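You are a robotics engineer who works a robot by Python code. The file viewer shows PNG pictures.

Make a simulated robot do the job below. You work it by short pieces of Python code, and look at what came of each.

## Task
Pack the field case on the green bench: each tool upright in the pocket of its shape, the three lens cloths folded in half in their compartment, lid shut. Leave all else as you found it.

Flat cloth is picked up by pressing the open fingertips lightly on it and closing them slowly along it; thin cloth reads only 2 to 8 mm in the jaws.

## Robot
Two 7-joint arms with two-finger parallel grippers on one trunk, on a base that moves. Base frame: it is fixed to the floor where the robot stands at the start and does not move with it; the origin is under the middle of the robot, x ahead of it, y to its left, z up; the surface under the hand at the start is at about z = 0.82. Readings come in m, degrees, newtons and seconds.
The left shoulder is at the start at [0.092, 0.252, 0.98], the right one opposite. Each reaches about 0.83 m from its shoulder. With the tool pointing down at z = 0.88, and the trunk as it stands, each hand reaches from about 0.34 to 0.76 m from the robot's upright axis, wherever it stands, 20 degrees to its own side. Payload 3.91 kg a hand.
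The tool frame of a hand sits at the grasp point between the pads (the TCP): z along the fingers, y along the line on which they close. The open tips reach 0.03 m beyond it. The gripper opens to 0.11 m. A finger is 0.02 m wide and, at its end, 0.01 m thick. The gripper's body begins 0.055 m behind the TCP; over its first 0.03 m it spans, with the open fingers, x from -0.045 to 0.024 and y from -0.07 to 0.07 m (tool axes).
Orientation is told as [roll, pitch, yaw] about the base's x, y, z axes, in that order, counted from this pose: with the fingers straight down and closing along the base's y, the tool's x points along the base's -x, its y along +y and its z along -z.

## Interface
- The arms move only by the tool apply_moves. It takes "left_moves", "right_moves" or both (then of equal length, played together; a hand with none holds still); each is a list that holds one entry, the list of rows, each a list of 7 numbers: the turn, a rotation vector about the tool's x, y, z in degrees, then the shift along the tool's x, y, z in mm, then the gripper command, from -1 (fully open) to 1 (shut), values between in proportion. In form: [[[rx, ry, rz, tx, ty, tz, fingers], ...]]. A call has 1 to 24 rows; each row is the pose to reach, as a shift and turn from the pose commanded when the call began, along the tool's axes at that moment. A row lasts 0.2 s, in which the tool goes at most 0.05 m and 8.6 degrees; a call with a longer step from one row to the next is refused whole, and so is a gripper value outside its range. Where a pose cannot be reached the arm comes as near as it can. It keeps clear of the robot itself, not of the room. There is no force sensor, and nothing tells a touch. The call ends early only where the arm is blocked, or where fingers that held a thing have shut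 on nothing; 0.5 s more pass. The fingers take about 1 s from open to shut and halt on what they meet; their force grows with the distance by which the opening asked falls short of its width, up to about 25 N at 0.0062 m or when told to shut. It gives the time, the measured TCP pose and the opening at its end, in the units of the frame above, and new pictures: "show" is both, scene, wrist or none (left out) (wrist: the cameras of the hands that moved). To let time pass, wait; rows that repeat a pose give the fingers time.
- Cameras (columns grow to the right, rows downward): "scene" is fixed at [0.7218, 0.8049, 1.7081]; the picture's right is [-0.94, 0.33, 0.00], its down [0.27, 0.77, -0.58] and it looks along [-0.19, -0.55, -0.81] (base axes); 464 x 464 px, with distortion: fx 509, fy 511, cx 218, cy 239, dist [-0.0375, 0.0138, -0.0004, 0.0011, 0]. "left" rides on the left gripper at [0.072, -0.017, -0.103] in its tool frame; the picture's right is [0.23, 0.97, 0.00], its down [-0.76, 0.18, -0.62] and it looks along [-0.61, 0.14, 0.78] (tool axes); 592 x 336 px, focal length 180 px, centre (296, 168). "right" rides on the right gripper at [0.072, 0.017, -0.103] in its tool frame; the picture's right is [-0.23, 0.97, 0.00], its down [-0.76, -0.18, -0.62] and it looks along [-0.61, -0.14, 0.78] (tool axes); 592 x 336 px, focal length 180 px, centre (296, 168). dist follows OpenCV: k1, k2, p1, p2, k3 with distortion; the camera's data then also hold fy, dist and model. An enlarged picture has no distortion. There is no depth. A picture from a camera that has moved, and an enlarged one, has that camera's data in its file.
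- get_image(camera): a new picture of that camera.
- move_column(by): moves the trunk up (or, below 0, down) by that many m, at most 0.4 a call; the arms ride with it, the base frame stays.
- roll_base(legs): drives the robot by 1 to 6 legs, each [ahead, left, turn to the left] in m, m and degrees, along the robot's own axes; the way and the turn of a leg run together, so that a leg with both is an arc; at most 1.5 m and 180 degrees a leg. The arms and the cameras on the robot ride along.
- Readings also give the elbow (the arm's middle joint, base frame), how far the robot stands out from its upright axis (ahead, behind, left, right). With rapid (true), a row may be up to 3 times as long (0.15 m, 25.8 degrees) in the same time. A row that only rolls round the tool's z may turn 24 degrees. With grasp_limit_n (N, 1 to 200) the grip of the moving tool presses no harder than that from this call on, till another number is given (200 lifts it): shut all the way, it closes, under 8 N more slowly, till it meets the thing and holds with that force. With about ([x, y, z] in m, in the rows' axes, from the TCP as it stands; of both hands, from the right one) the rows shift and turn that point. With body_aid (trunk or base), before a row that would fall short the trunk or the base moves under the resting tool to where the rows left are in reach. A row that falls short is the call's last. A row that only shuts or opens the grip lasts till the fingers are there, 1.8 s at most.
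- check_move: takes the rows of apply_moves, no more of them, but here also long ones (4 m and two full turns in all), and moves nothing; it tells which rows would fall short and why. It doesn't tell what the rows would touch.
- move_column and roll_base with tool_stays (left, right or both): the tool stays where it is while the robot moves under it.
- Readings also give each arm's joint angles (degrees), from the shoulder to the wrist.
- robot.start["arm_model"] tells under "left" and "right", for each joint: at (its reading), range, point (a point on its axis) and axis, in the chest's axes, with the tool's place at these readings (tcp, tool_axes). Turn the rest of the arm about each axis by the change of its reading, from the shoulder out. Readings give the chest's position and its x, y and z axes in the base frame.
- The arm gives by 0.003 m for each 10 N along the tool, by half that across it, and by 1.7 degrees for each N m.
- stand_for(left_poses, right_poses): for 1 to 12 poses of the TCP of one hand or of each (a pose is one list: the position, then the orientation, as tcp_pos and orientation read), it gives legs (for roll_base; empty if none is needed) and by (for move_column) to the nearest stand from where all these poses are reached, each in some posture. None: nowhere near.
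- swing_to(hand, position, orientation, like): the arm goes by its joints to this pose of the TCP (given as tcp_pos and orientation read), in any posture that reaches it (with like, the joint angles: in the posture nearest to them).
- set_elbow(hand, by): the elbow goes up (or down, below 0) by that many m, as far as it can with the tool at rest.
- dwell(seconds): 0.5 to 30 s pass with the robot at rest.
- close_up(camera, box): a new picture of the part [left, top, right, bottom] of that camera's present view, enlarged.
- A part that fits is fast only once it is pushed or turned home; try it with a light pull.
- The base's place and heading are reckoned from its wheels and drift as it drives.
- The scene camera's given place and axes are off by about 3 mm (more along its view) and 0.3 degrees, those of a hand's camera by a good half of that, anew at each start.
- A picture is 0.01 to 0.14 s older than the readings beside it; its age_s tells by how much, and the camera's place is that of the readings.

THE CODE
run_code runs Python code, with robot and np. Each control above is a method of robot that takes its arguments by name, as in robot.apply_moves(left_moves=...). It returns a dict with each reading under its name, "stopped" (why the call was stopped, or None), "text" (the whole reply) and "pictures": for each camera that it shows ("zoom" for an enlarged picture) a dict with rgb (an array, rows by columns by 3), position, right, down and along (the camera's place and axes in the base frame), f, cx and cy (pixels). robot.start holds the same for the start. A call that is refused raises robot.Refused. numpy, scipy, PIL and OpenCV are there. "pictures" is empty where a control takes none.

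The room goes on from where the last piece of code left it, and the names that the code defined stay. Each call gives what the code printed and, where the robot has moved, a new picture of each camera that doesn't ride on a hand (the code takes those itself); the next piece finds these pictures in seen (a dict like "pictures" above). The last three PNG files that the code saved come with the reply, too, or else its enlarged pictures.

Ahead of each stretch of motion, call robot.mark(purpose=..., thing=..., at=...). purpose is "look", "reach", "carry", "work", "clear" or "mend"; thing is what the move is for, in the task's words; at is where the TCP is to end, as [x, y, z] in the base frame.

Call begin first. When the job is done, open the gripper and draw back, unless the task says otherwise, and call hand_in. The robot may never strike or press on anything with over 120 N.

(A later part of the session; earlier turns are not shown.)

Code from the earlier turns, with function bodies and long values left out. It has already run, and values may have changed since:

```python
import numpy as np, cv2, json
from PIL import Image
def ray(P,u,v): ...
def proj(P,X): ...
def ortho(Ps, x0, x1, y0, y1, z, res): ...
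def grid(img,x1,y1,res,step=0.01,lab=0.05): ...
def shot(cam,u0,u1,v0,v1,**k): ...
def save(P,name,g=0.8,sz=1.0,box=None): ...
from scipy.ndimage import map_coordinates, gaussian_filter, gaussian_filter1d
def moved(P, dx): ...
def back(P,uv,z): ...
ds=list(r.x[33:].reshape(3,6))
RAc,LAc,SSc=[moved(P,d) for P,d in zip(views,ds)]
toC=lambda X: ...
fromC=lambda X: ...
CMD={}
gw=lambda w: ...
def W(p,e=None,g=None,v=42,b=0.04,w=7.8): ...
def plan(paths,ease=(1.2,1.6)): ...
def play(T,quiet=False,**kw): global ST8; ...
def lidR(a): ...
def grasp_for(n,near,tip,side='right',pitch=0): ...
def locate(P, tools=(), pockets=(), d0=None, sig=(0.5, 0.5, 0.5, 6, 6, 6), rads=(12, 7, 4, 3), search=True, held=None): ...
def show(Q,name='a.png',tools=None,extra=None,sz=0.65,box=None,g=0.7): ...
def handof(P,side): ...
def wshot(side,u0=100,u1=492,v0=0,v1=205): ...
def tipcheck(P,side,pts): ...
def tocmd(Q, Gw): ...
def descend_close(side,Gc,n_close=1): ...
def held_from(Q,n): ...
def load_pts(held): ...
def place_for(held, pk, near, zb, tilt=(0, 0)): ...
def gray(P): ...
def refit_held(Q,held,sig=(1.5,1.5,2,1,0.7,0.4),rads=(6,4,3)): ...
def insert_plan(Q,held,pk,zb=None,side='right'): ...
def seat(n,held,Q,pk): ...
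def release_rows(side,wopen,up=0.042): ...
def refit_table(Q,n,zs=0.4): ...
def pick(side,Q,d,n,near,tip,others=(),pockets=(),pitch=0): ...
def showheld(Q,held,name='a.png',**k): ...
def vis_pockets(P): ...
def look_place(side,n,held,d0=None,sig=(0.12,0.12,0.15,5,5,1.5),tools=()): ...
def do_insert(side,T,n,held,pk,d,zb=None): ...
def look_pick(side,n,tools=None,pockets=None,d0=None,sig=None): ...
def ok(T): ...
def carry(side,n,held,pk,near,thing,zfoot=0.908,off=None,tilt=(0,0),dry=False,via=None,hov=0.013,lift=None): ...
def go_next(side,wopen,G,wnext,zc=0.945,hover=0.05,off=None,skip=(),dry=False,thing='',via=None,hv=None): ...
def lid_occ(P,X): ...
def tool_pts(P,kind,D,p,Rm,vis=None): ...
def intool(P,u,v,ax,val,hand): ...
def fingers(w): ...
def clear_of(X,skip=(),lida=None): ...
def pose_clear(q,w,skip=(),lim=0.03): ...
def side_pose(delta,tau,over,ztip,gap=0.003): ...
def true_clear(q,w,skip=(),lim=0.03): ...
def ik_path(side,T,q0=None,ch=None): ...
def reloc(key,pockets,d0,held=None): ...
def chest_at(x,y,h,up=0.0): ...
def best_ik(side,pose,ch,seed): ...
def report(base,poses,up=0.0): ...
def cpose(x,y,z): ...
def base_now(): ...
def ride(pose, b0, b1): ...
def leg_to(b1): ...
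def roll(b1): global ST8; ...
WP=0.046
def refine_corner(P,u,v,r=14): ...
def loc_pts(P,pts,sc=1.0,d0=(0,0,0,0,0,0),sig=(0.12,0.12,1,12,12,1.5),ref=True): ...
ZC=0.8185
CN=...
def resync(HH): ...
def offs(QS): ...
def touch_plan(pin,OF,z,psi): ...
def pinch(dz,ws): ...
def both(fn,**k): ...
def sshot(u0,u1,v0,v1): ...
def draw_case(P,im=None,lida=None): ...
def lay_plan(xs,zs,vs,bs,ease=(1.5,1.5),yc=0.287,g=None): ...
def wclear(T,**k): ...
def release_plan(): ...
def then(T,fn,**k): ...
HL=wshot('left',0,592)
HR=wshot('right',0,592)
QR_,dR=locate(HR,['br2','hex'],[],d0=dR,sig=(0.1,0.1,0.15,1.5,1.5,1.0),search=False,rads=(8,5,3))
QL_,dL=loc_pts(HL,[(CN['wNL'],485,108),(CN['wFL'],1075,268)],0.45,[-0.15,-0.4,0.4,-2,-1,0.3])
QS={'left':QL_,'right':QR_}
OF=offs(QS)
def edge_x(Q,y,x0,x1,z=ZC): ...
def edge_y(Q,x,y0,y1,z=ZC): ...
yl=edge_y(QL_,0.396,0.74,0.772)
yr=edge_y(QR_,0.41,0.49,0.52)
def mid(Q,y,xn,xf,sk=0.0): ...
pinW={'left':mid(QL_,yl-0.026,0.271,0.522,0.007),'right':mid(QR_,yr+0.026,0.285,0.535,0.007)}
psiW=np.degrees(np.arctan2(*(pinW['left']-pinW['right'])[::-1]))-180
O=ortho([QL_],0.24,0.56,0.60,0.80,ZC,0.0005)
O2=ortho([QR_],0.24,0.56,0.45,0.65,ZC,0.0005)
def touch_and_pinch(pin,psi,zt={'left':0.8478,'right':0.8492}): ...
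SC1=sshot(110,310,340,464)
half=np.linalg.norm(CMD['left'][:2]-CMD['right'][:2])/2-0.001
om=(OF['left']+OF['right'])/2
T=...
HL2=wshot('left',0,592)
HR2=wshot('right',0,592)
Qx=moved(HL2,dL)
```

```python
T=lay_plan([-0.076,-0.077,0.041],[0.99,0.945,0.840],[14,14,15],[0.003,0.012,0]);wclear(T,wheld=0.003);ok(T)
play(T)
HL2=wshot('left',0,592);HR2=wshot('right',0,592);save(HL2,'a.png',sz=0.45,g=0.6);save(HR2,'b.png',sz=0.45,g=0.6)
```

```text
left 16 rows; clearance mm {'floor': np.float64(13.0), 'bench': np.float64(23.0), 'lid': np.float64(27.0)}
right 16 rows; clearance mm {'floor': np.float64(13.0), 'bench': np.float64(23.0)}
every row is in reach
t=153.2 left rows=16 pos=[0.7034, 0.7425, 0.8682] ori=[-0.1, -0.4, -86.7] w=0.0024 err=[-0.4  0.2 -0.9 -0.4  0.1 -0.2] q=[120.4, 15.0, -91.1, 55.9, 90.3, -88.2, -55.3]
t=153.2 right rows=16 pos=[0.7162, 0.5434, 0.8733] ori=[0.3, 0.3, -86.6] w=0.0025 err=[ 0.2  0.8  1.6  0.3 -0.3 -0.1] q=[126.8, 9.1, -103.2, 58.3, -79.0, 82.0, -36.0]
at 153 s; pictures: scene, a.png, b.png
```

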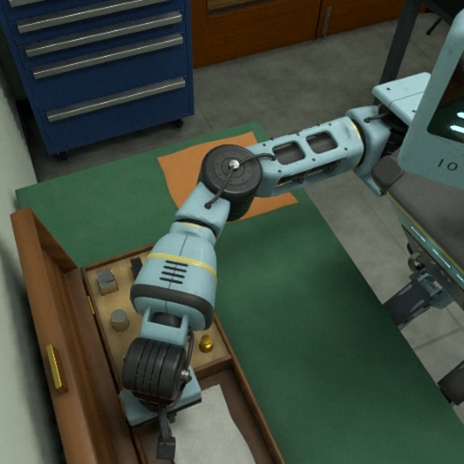

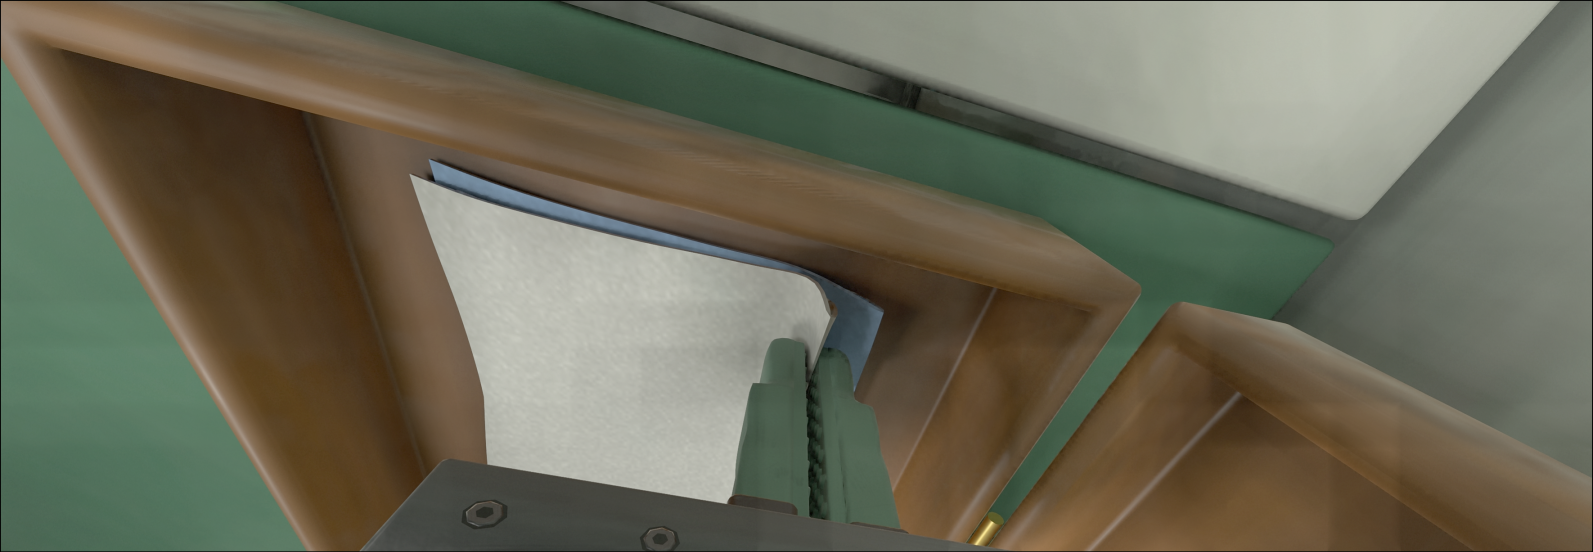

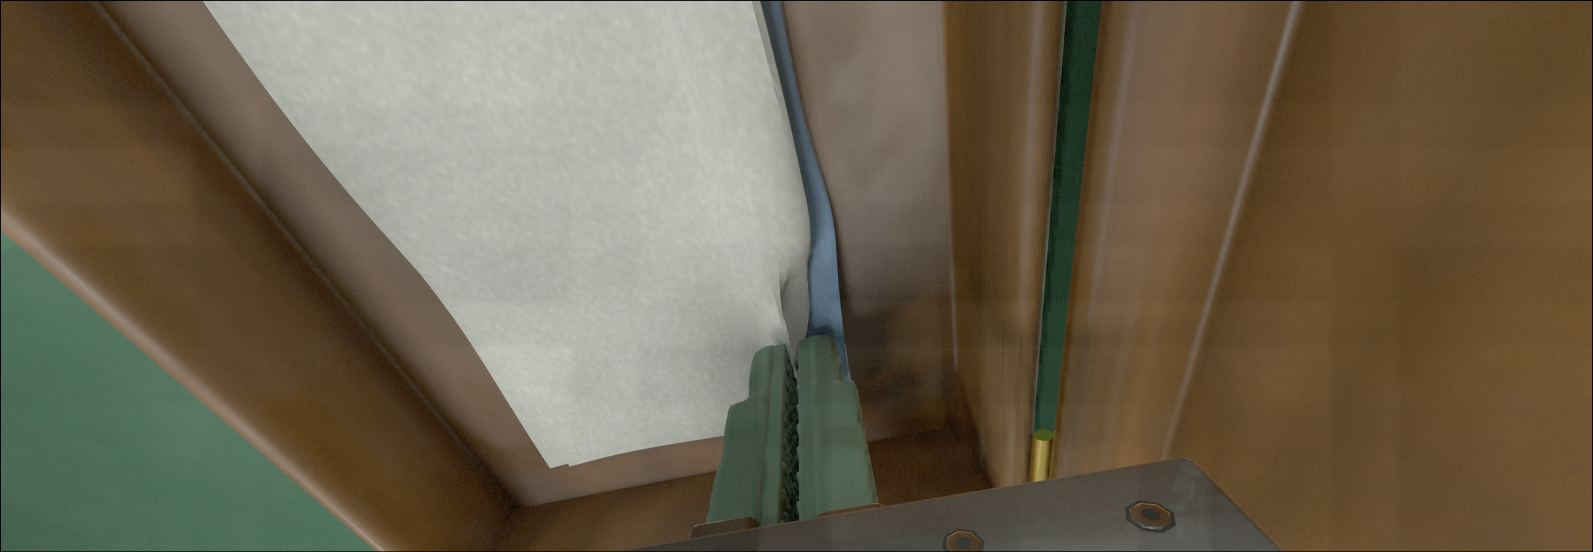

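```python
pinO={'right':np.array([0.444,-0.052]),'left':np.array([0.4335,0.151])};psiO=-87.0;B4=np.array([0.052,0.16,0.5])
report(B4,{sd_:[np.r_[pinO[sd_],z,0,0,psiO] for z in(0.85,1.02)] for sd_ in pinO})
tg={sd_:ride(np.r_[np.r_[pinO[sd_],0.94]-OF[sd_],0,0,psiO],B4,base_now()) for sd_ in pinO};print(tg)
T=then(release_plan(),lambda sd_,c,sg:[W(c[:3]+[-0.003,0,0.058],g=gw(0.027),v=30,b=0.025),W(np.r_[c[0]-0.12,c[1]-0.05,0.955],g=gw(WP),b=0.05),W(tg[sd_][:3],tg[sd_][3:])],ease=(0.5,1.5))
wclear(T);ok(T)
robot.mark(purpose='clear',thing='white lens cloth',at=[0.48,0.46,0.94]);play(T)
robot.mark(purpose='reach',thing='orange lens cloth',at=[0.439,0.05,0.849]);roll(B4)
HL=wshot('left',0,592);HR=wshot('right',0,592);resync({'left':HL,'right':HR})
save(HL,'a.png',sz=0.45);save(HR,'b.png',sz=0.45);save(sshot(110,310,340,464),'c.png',g=0.7,sz=1.5)
```

```text
base [0.052 0.16  0.5  ] 0.0
   right [ 0.444 -0.052  0.85 ] [ 133.   53. -110.  132.  -92.   77.  -15.] [ 0.35 -0.34  1.11] 0.0
   right [ 0.444 -0.052  1.02 ] [151.  53. -97. 126. -66.  93. -20.] [ 0.33 -0.34  1.18] 0.0
   left [0.434 0.151 0.85 ] [121.  12. -96. 113.  87. -84.  13.] [0.46 0.46 1.07] 0.0
   left [0.434 0.151 1.02 ] [136.  12. -81. 108. 108. -97.  11.] [0.45 0.46 1.16] 0.0
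{'right': array([  0.4993,   0.3551,   0.9417,   0.    ,   0.    , -77.8   ]), 'left': array([  0.4563,   0.5555,   0.9391,   0.    ,   0.    , -77.8   ])}
left 16 rows; clearance mm {'case': np.float64(9.6), 'floor': np.float64(13.0), 'lid': np.float64(19.5), 'bench': np.float64(23.0)}
right 16 rows; clearance mm {'case': np.float64(9.4), 'floor': np.float64(13.0), 'lid': np.float64(19.2), 'bench': np.float64(23.0), 'K1': np.float64(27.9), 'br2': np.float64(27.9)}
every row is in reach
t=156.9 left rows=16 pos=[0.4564, 0.5559, 0.9397] ori=[-0.2, -0.3, -77.6] w=0.0457 err=[ 0.1  0.4  0.6 -0.3  0.1  0.2] q=[128.5, 12.6, -87.3, 112.0, 98.2, -91.0, 12.5]
t=156.9 right rows=16 pos=[0.4998, 0.3562, 0.941] ori=[0.6, 0.2, -78.1] w=0.0455 err=[ 0.5  1.1 -0.7  0.3 -0.5 -0.3] q=[142.1, 54.7, -102.2, 131.2, -78.4, 85.6, -17.6]
base [0.0527 0.1593 0.5   ] stopped None t 160.6
left [  0.43     0.1493   0.9397  -0.3     -0.3    -86.8   ] pred-meas [ 3.4 -0.2 -0.6  0.3  0.3 -0.2] w 0.0457
right [  0.4411  -0.0552   0.9408   0.6      0.2    -86.7   ] pred-meas [ 2.7 -0.4  0.9 -0.6 -0.2 -0.3] w 0.0455
at 161 s; pictures: scene, a.png, b.png, c.png
```

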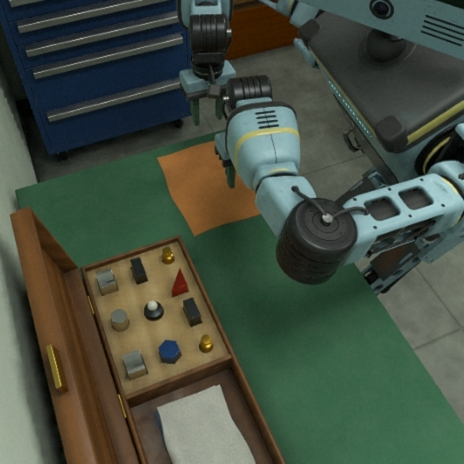

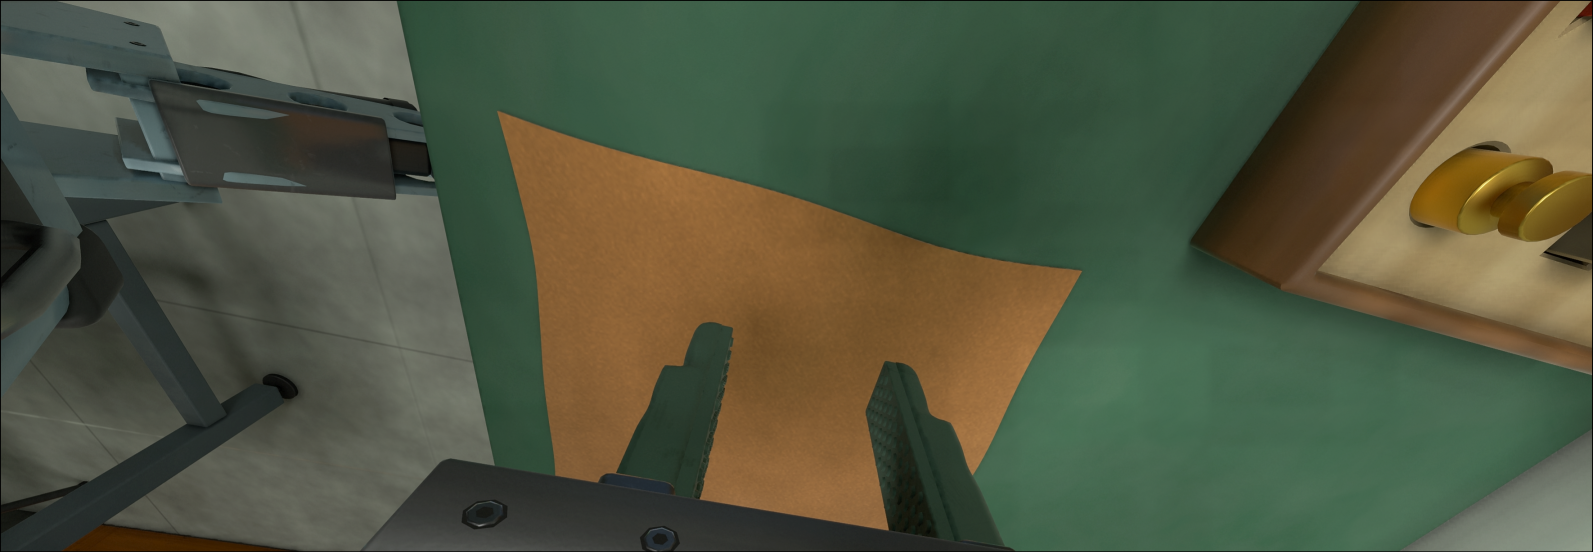

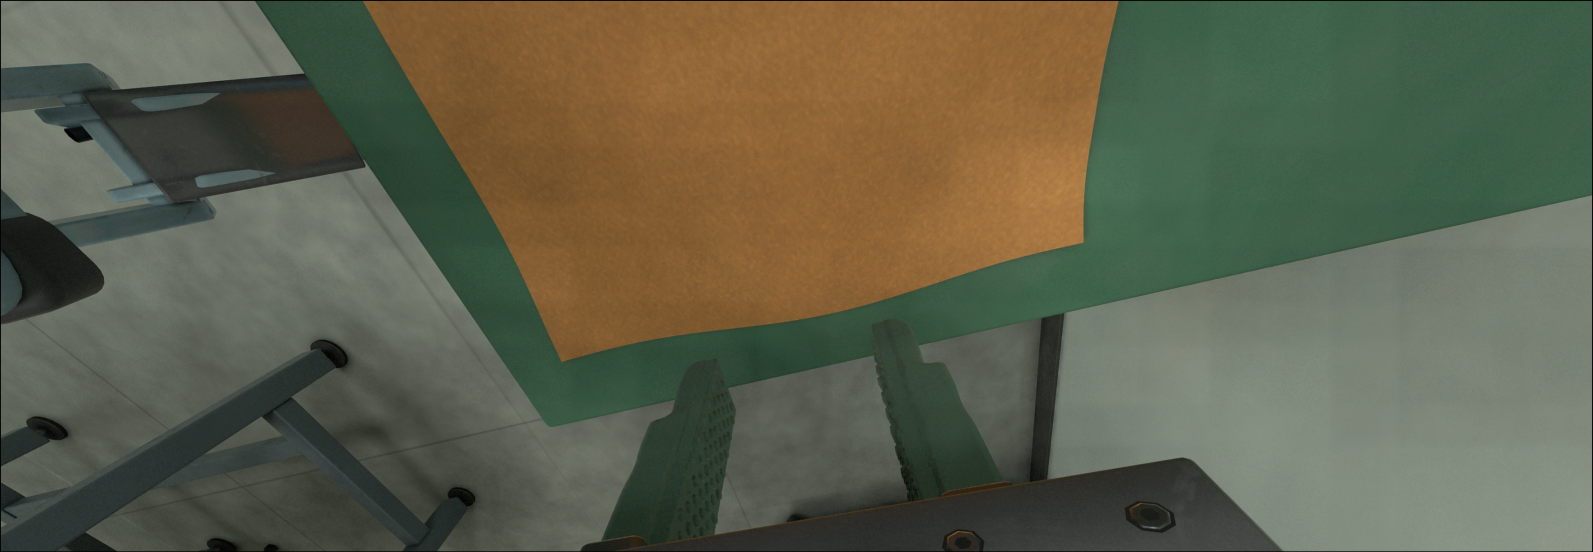

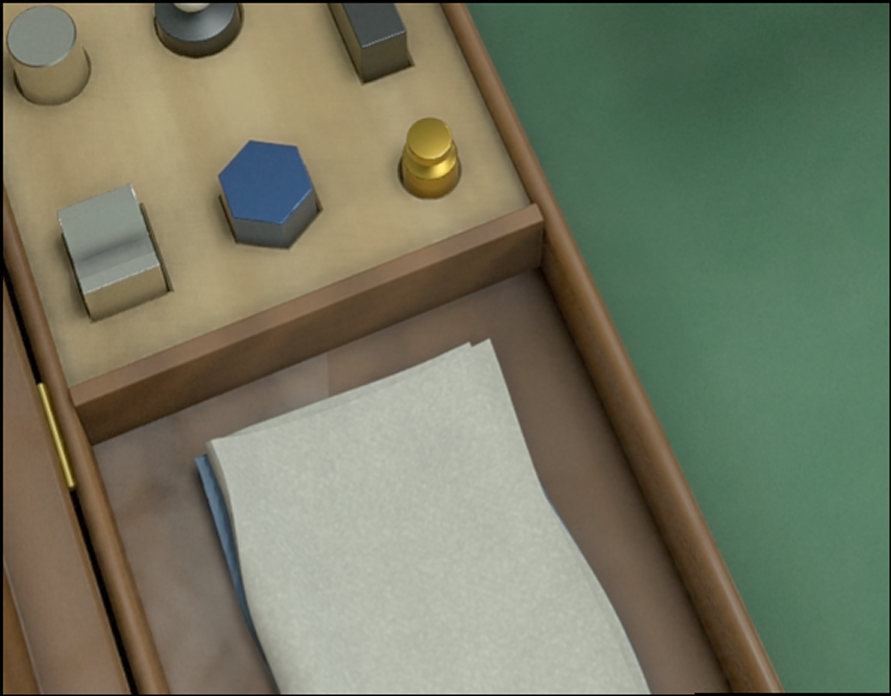

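```python
QR_,dR=loc_pts(HR,[(CN['oNR'],562,361),(CN['oFR'],1084,242)],0.45,[0.15,-0.35,-0.3,1,-0.5,-1.2])
QL_,dL=loc_pts(HL,[(CN['oNL'],498,111),(CN['oFL'],1082,270)],0.45,[-0.15,-0.4,0.4,-2,-1,0.3])
QS={'left':QL_,'right':QR_};OF=offs(QS);print(OF)
yl=edge_y(QL_,0.433,0.165,0.192);yr=edge_y(QR_,0.444,-0.09,-0.065);print(yl,yr)
pinO={'left':mid(QL_,yl-0.026,0.308,0.558,0.006),'right':mid(QR_,yr+0.026,0.319,0.569,0.006)};print(pinO)
psiO=np.degrees(np.arctan2(*(pinO['left']-pinO['right'])[::-1]))-180;print(psiO)
assert abs(psiO+87)<2 and abs(pinO['left'][0]-0.4335)<0.004 and abs(pinO['right'][0]-0.444)<0.004 and 0.195<pinO['left'][1]-pinO['right'][1]<0.21
touch_and_pinch(pinO,psiO)
HL2=wshot('left',0,592);HR2=wshot('right',0,592);save(HL2,'a.png',sz=0.4);save(HR2,'b.png',sz=0.4)
```

```text
right corr [ 0.16 -0.35 -0.6   2.08 -2.53 -1.81] res px [ 0.8 -0.8 -0.7  0.2] hand [ 0.4426 -0.0575  0.9389] [  0.9    0.18 -87.28] told [ 0.4407 -0.0554  0.941 ]
left corr [-0.15 -0.4   0.49 -0.97 -0.66  0.31] res px [-0.  0.  0. -0.] hand [0.4307 0.1479 0.941 ] [  0.09  -0.7  -86.36] told [0.4304 0.1487 0.9404]
{'left': array([ 0.0021, -0.0007,  0.001 ]), 'right': array([ 0.0025, -0.0012, -0.002 ])}
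0.17620000000000033 -0.07859999999999967
edges 0.30999999999999844 0.5579999999999987 0.24800000000000028
edges 0.31939999999999863 0.5679999999999987 0.2486000000000001
{'left': array([0.434 , 0.1502]), 'right': array([ 0.4437, -0.0526])}
-87.26160836868067
every row is in reach
t=162.2 left rows=6 pos=[0.4311, 0.1505, 0.8494] ori=[-0.2, -0.3, -87.4] w=0.0457 err=[-0.8 -0.4  1.6 -0.3  0.2 -0.1] q=[120.1, 12.7, -95.1, 112.4, 86.8, -85.2, 12.0]
t=162.2 right rows=6 pos=[0.4418, -0.0512, 0.8505] ori=[0.5, 0.1, -87.2] w=0.0453 err=[ 0.6  0.2  1.3  0.1 -0.5  0.1] q=[133.3, 52.6, -110.7, 131.4, -92.5, 76.6, -14.5]
adjust {'left': 4.575333167888829e-17, 'right': -0.0002999999999999212}
t=165.4 left rows=9 pos=[0.4311, 0.1497, 0.8493] ori=[-0.1, -0.2, -87.4] w=0.0024 err=[-0.8 -1.2  1.5 -0.2  0.1 -0.1] q=[120.0, 12.5, -95.1, 112.2, 86.8, -85.4, 12.0]
t=165.4 right rows=9 pos=[0.4416, -0.0509, 0.8503] ori=[0.6, 0.3, -87.2] w=0.0023 err=[ 0.4  0.5  1.4  0.3 -0.6  0.1] q=[133.1, 52.8, -110.5, 131.4, -92.6, 76.5, -14.6]
at 165 s; pictures: scene, a.png, b.png
```

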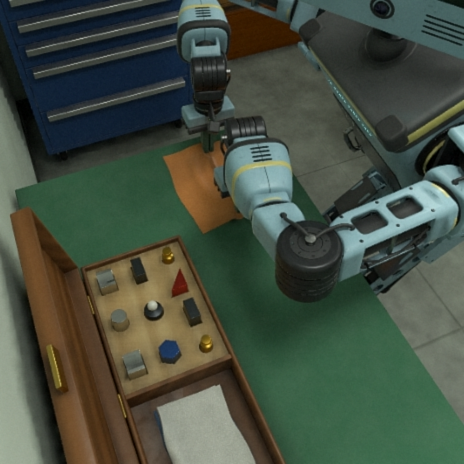

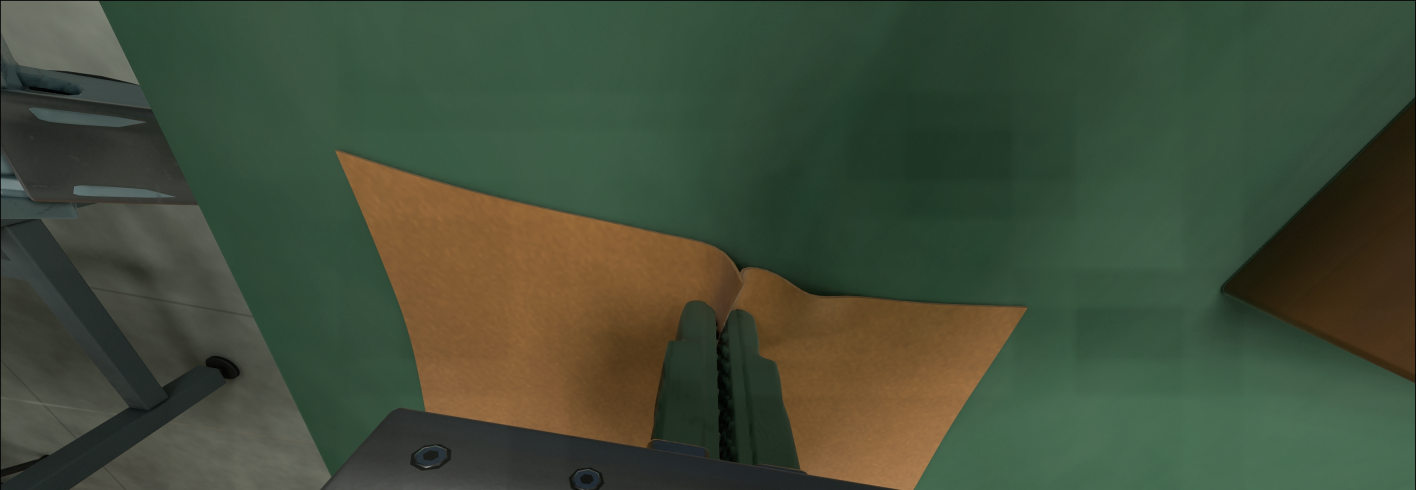

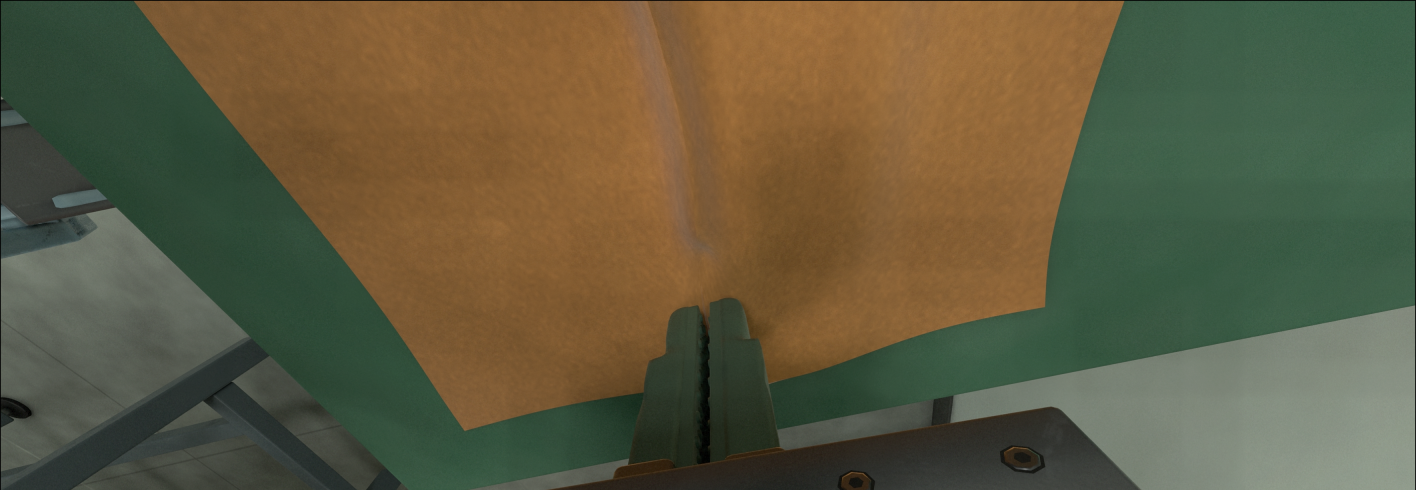

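```python
B5=np.array([0.08,0.492,9.5]);half=np.linalg.norm(CMD['left'][:2]-CMD['right'][:2])/2-0.001
tg={sd_:ride(np.r_[fromC([-0.165,0.27+sg*half,1.031])-[0,0,OF[sd_][2]],0,0,-86.5],B5,base_now()) for sd_,sg in(('left',1),('right',-1))};print(tg)
T=both(lambda sd_,c,sg:[W(c[:3]+[0,-sg*0.001,0.115],v=25,b=0.025),W(c[:3]+[0.012,0.025-sg*0.001,0.18],v=25,b=0.035),W(tg[sd_][:3],tg[sd_][3:],v=26)],ease=(1.5,2.5));ok(T);wclear(T,wheld=0.003)
robot.mark(purpose='carry',thing='orange lens cloth',at=[0.70,0.643,0.874])
play(T);roll(B5)
HL=wshot('left',0,592);HR=wshot('right',0,592);resync({'left':HL,'right':HR})
save(HL,'a.png',sz=0.45);save(HR,'b.png',sz=0.45);save(sshot(130,400,280,464),'c.png',g=0.7,sz=1.0)
```

```text
{'left': array([  0.5023,   0.3135,   1.03  ,   0.    ,   0.    , -95.5   ]), 'right': array([  0.4831,   0.1139,   1.033 ,   0.    ,   0.    , -95.5   ])}
every row is in reach
left 15 rows; clearance mm {'bench': np.float64(1.8)}
right 15 rows; clearance mm {'bench': np.float64(-0.1)}
t=168.9 left rows=15 pos=[0.5021, 0.3133, 1.0286] ori=[-0.2, -0.3, -95.3] w=0.0023 err=[-0.2 -0.2 -1.4 -0.3  0.2  0.2] q=[135.9, 37.7, -82.2, 109.5, 106.9, -101.4, -21.4]
t=168.9 right rows=15 pos=[0.4819, 0.1134, 1.0341] ori=[0.3, 0.4, -95.5] w=0.0023 err=[-1.2 -0.5  1.1  0.4 -0.3 -0. ] q=[150.1, 22.1, -96.8, 105.4, -63.7, 87.0, -2.9]
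base [ 0.0781  0.5002 10.    ] stopped None t 173.0
left [  0.5014   0.7244   1.0285  -0.2     -0.3    -86.1   ] pred-meas [-5.6  3.1  1.5  0.2  0.3  0.2] w 0.0023
right [  0.5139   0.5237   1.0337   0.3      0.4    -86.2   ] pred-meas [-3.8  3.8 -0.7 -0.3 -0.4  0.3] w 0.0023
at 173 s; pictures: scene, a.png, b.png, c.png
```

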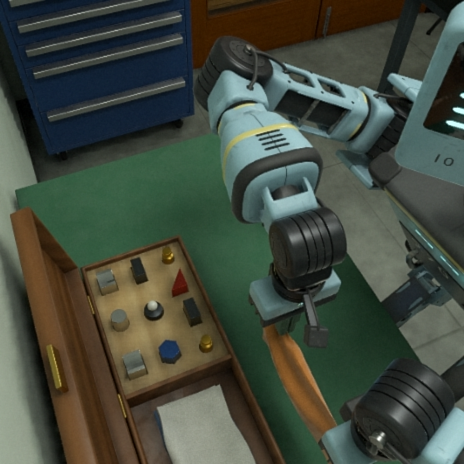

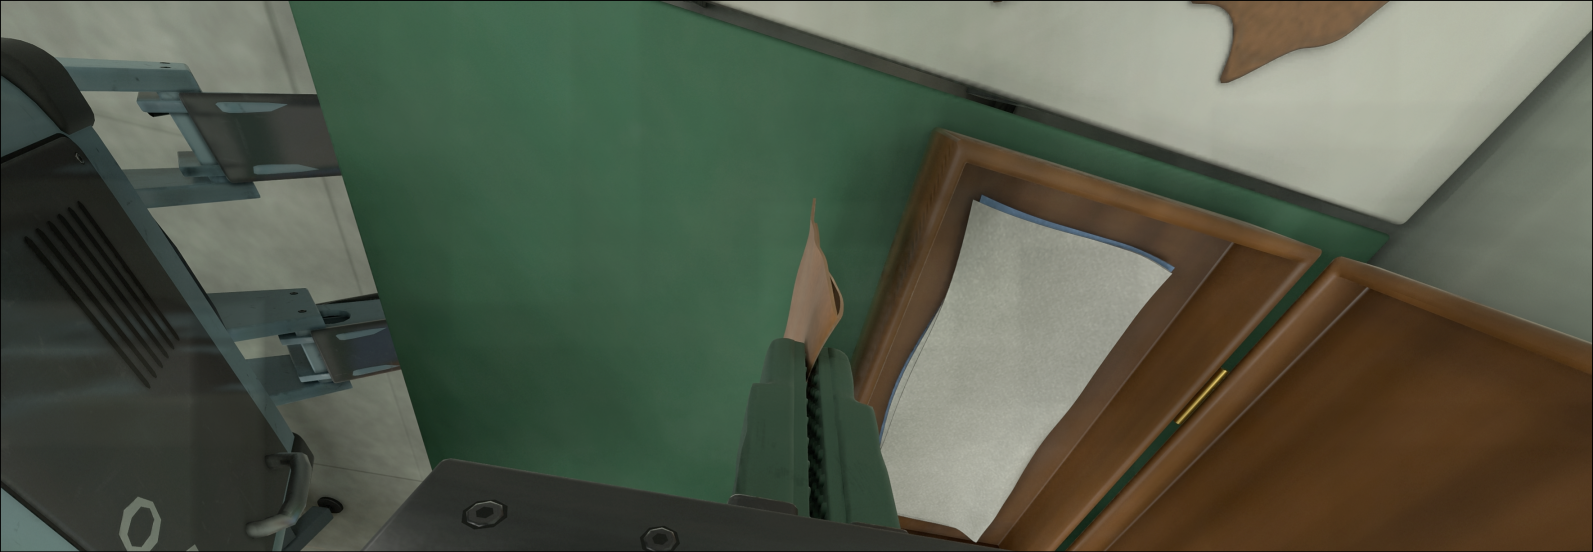

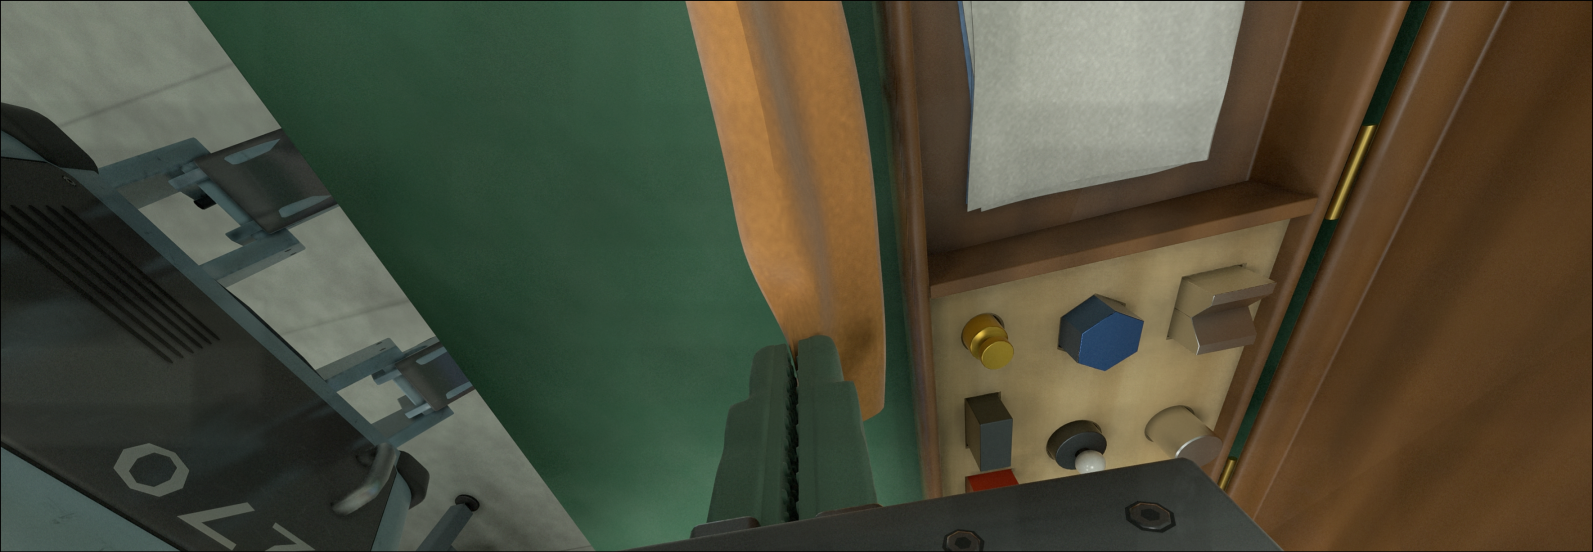

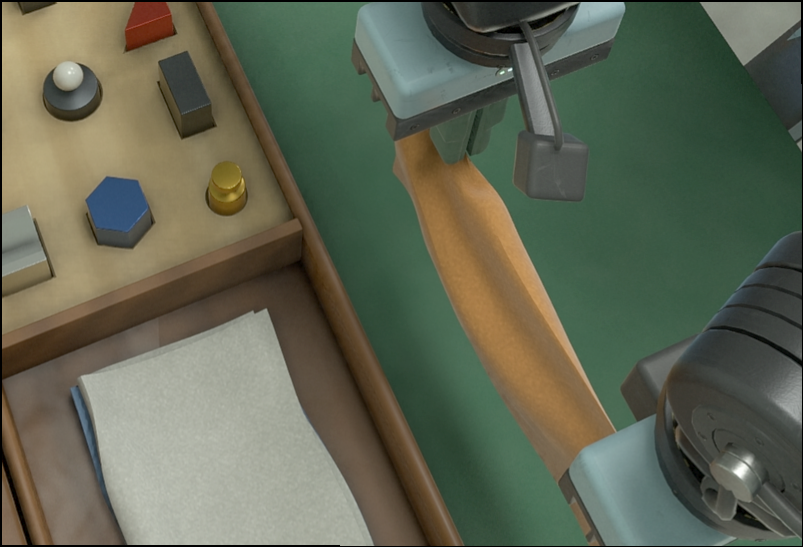

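```python
HL=wshot('left',0,592);HR=wshot('right',0,592)
QR_,dR=locate(HR,['br2','hex','K1','ball','V2'],[],d0=[0.12,-0.38,-0.4,1,0,-1.5],sig=(0.12,0.12,0.6,12,12,1.5));QR_['cmd']=CMD['right'].copy()
dL0=np.array([-0.15,-0.4,0.5,-1.5,0,0.6])
QL_,dL=loc_pts(HL,[(fromC([-0.102,0.441,0.868]),960,135),(fromC([0.102,0.441,0.868]),1322,251),(fromC([0.194,0.4537,0.817]),1388,235)][:2],0.45,dL0,ref=False,sig=(0.1,0.1,0.4,10,10,0.7))
QS={'left':QL_,'right':QR_};OF=offs(QS);print(OF)
save(draw_case(QL_),'a.png',sz=0.45);save(draw_case(QR_),'b.png',sz=0.45);save(sshot(200,360,290,464),'c.png',g=0.7,sz=1.4)
```

```text
cam corr [ 0.16 -0.44 -0.68  0.85 -2.21 -1.76] sd [0.1  0.09 0.07 0.47 0.54 0.53] tcp world-told mm [ 0.8 -1.8 -2. ] {'br2': (153, 0.53), 'hex': (120, 1.34), 'K1': (63, 0.88), 'ball': (34, 0.31), 'V2': (117, 0.52)} {}
left corr [-0.15 -0.34  0.62 -1.52 -2.79  0.14] res px [ 3.7  2.2 -4.3 -4.6] hand [0.5016 0.7214 1.0298] [  0.07  -0.63 -85.5 ] told [0.5017 0.7242 1.0293]
{'left': array([ 0.0016, -0.0025,  0.0009]), 'right': array([ 0.0014, -0.0006, -0.002 ])}
at 173 s; pictures: a.png, b.png, c.png
```

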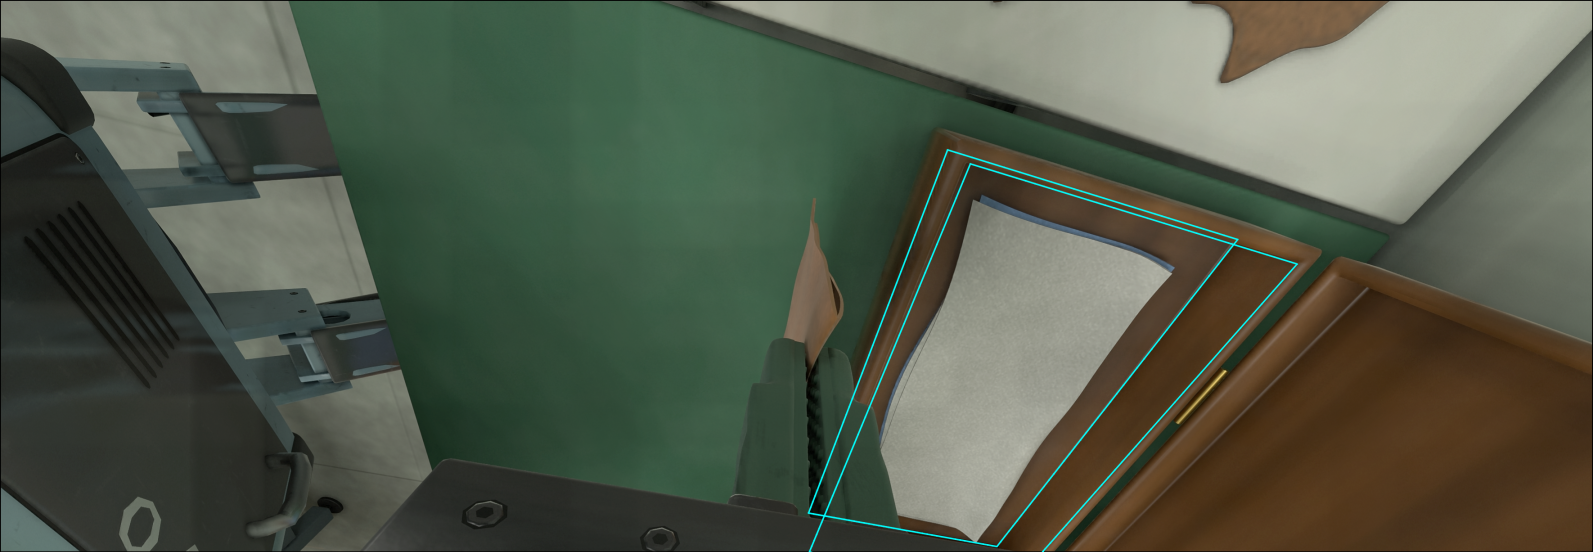

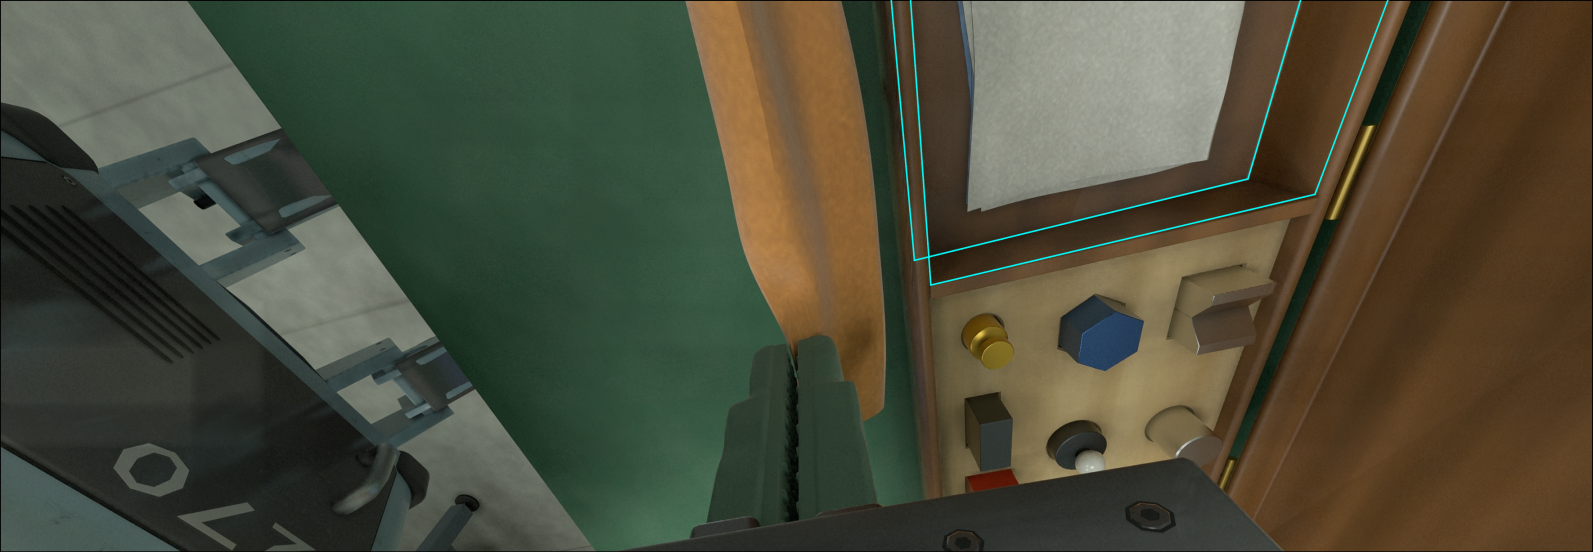

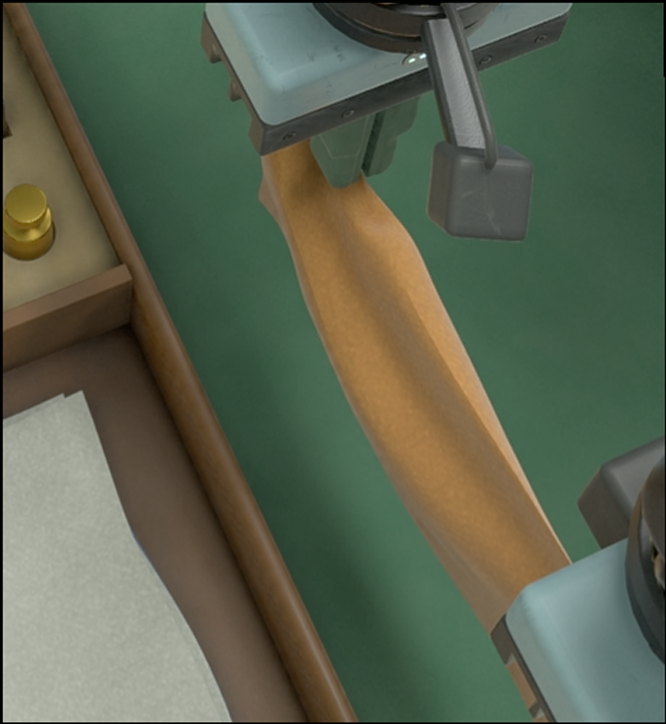

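```python
SO=moved(shot('scene',240,350,300,440),ds[2]);save(SO,'c.png',g=0.6,sz=1.3)
save(QR_,'b.png',g=0.6,sz=0.8,box=(1450,0,2150,1100));save(QL_,'a.png',g=0.6,sz=1.6,box=(1600,380,2000,900))
SO1=sshot(200,360,290,464)
for a in((260,195),(262,155),(300,290)):
    o,dd=ray(SO1,a[0]/1.4,a[1]/1.4);print(a,[toC(o+dd*(z-o[2])/dd[2]) for z in(0.89,0.92,0.95)])
for a in((884,410),(866,420),(884,300),(870,130),(843,0),(742,245),(686,0)):
    print(a,[toC(back(QR_,np.array(a)/0.45,z)[0]) for z in(0.89,0.92,0.95,0.98)])
print(toC(QR_['hand'][0]),toC(QL_['hand'][0]))
```

```text
(260, 195) [array([-0.1562,  0.1343,  0.89  ]), array([-0.1481,  0.1459,  0.92  ]), array([-0.14  ,  0.1575,  0.95  ])]
(262, 155) [array([-0.165,  0.118,  0.89 ]), array([-0.1565,  0.1302,  0.92  ]), array([-0.1481,  0.1425,  0.95  ])]
(300, 290) [array([-0.1531,  0.1784,  0.89  ]), array([-0.1451,  0.1884,  0.92  ]), array([-0.1371,  0.1984,  0.95  ])]
(884, 410) [array([-0.1305,  0.0801,  0.89  ]), array([-0.1324,  0.1006,  0.92  ]), array([-0.1344,  0.1212,  0.95  ]), array([-0.1363,  0.1418,  0.98  ])]
(866, 420) [array([-0.1421,  0.0754,  0.89  ]), array([-0.1427,  0.0966,  0.92  ]), array([-0.1432,  0.1178,  0.95  ]), array([-0.1437,  0.1389,  0.98  ])]
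(884, 300) [array([-0.1219,  0.1476,  0.89  ]), array([-0.1249,  0.16  ,  0.92  ]), array([-0.1279,  0.1723,  0.95  ]), array([-0.1309,  0.1847,  0.98  ])]
(870, 130) [array([-0.1183,  0.2224,  0.89  ]), array([-0.1218,  0.2256,  0.92  ]), array([-0.1252,  0.2289,  0.95  ]), array([-0.1286,  0.2321,  0.98  ])]
(843, 0) [array([-0.1223,  0.265 ,  0.89  ]), array([-0.1252,  0.263 ,  0.92  ]), array([-0.1282,  0.261 ,  0.95  ]), array([-0.1311,  0.2591,  0.98  ])]
(742, 245) [array([-0.185,  0.191,  0.89 ]), array([-0.1803,  0.198 ,  0.92  ]), array([-0.1756,  0.2051,  0.95  ]), array([-0.1709,  0.2121,  0.98  ])]
(686, 0) [array([-0.179 ,  0.2787,  0.89  ]), array([-0.175,  0.275,  0.92 ]), array([-0.1711,  0.2714,  0.95  ]), array([-0.1671,  0.2677,  0.98  ])]
[-0.1624  0.177   1.0318] [-0.163   0.3766  1.0298]
at 173 s; pictures: c.png, b.png, a.png
```

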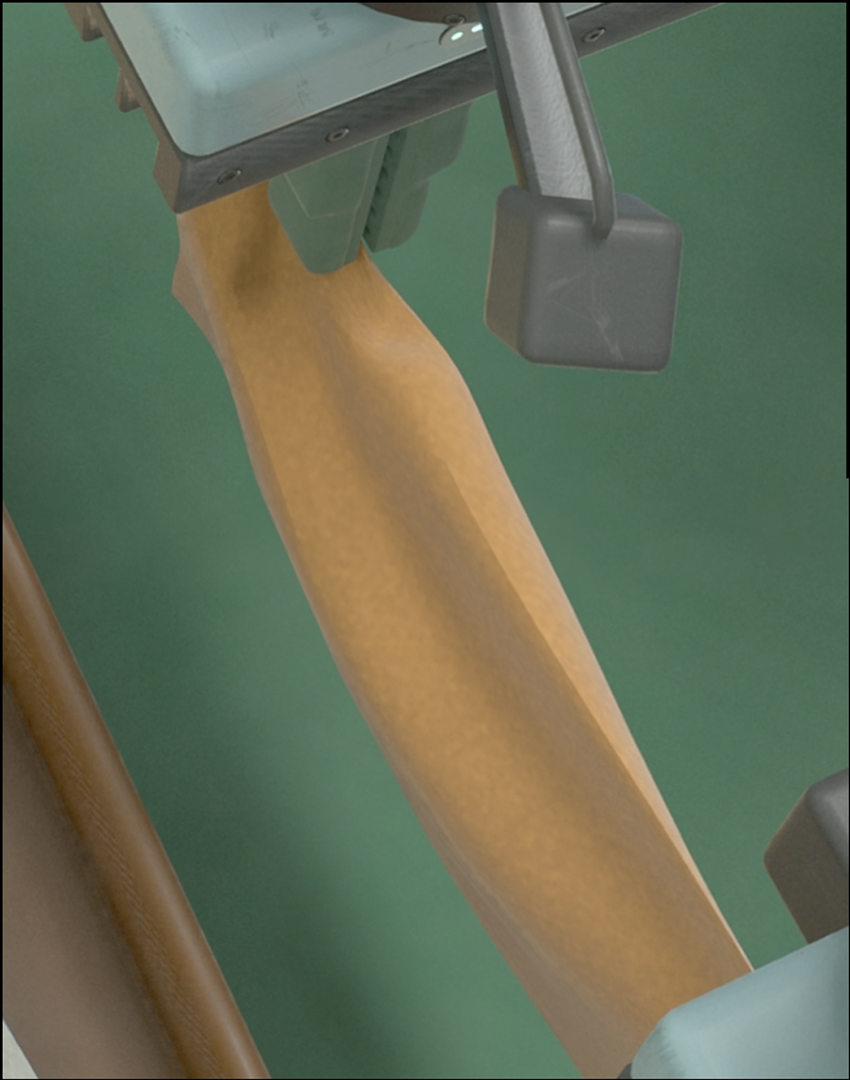

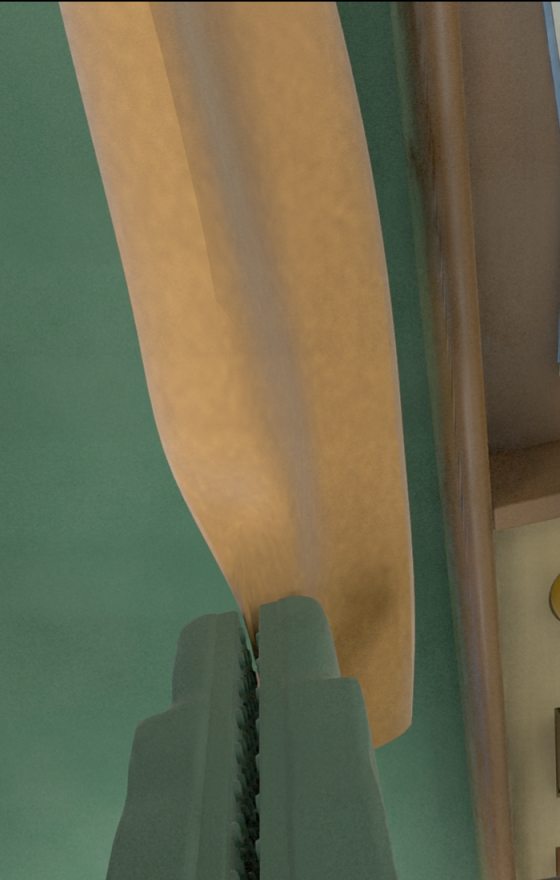

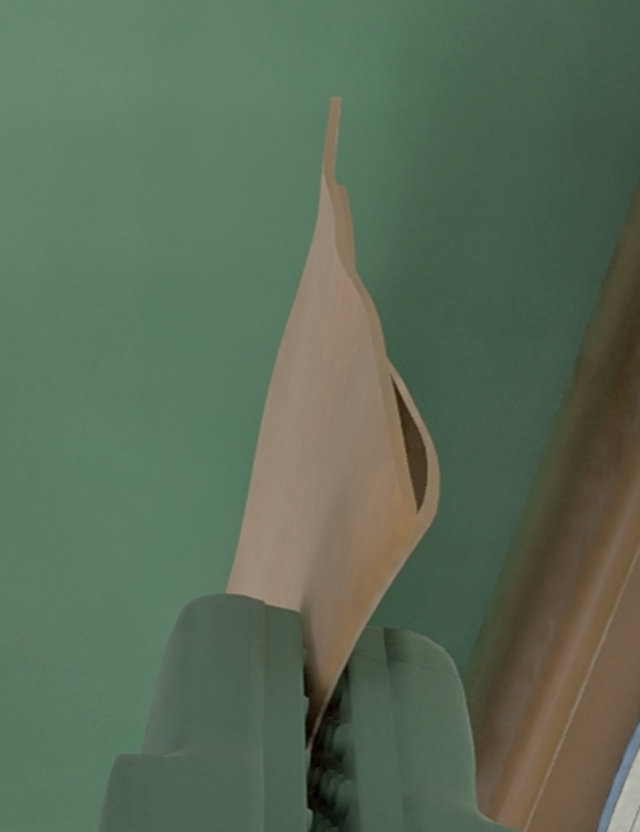

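```python
T=lay_plan([-0.112,-0.04],[0.932,0.888],[16,14],[0.02,0],ease=(1.5,1.5));wclear(T,wheld=0.003);ok(T)
play(T)
HL2=wshot('left',0,592);HR2=wshot('right',0,592);save(HL2,'a.png',sz=0.45,g=0.6);save(HR2,'b.png',sz=0.45,g=0.6);save(sshot(150,330,330,464),'c.png',g=0.7,sz=1.4)
```

```text
left 13 rows; clearance mm {}
right 13 rows; clearance mm {}
every row is in reach
t=176.2 left rows=13 pos=[0.6223, 0.7411, 0.9158] ori=[-0.4, -0.3, -86.7] w=0.0023 err=[ 0.1 -0.1 -1.3 -0.3  0.4 -0.2] q=[124.4, 28.6, -88.7, 84.6, 92.7, -92.9, -40.3]
t=176.2 right rows=13 pos=[0.6355, 0.5424, 0.921] ori=[0.3, 0.2, -86.2] w=0.0023 err=[ 1.   1.6  1.   0.2 -0.3  0.3] q=[136.3, 15.6, -105.1, 82.7, -74.5, 80.9, -20.0]
at 177 s; pictures: scene, a.png, b.png, c.png
```

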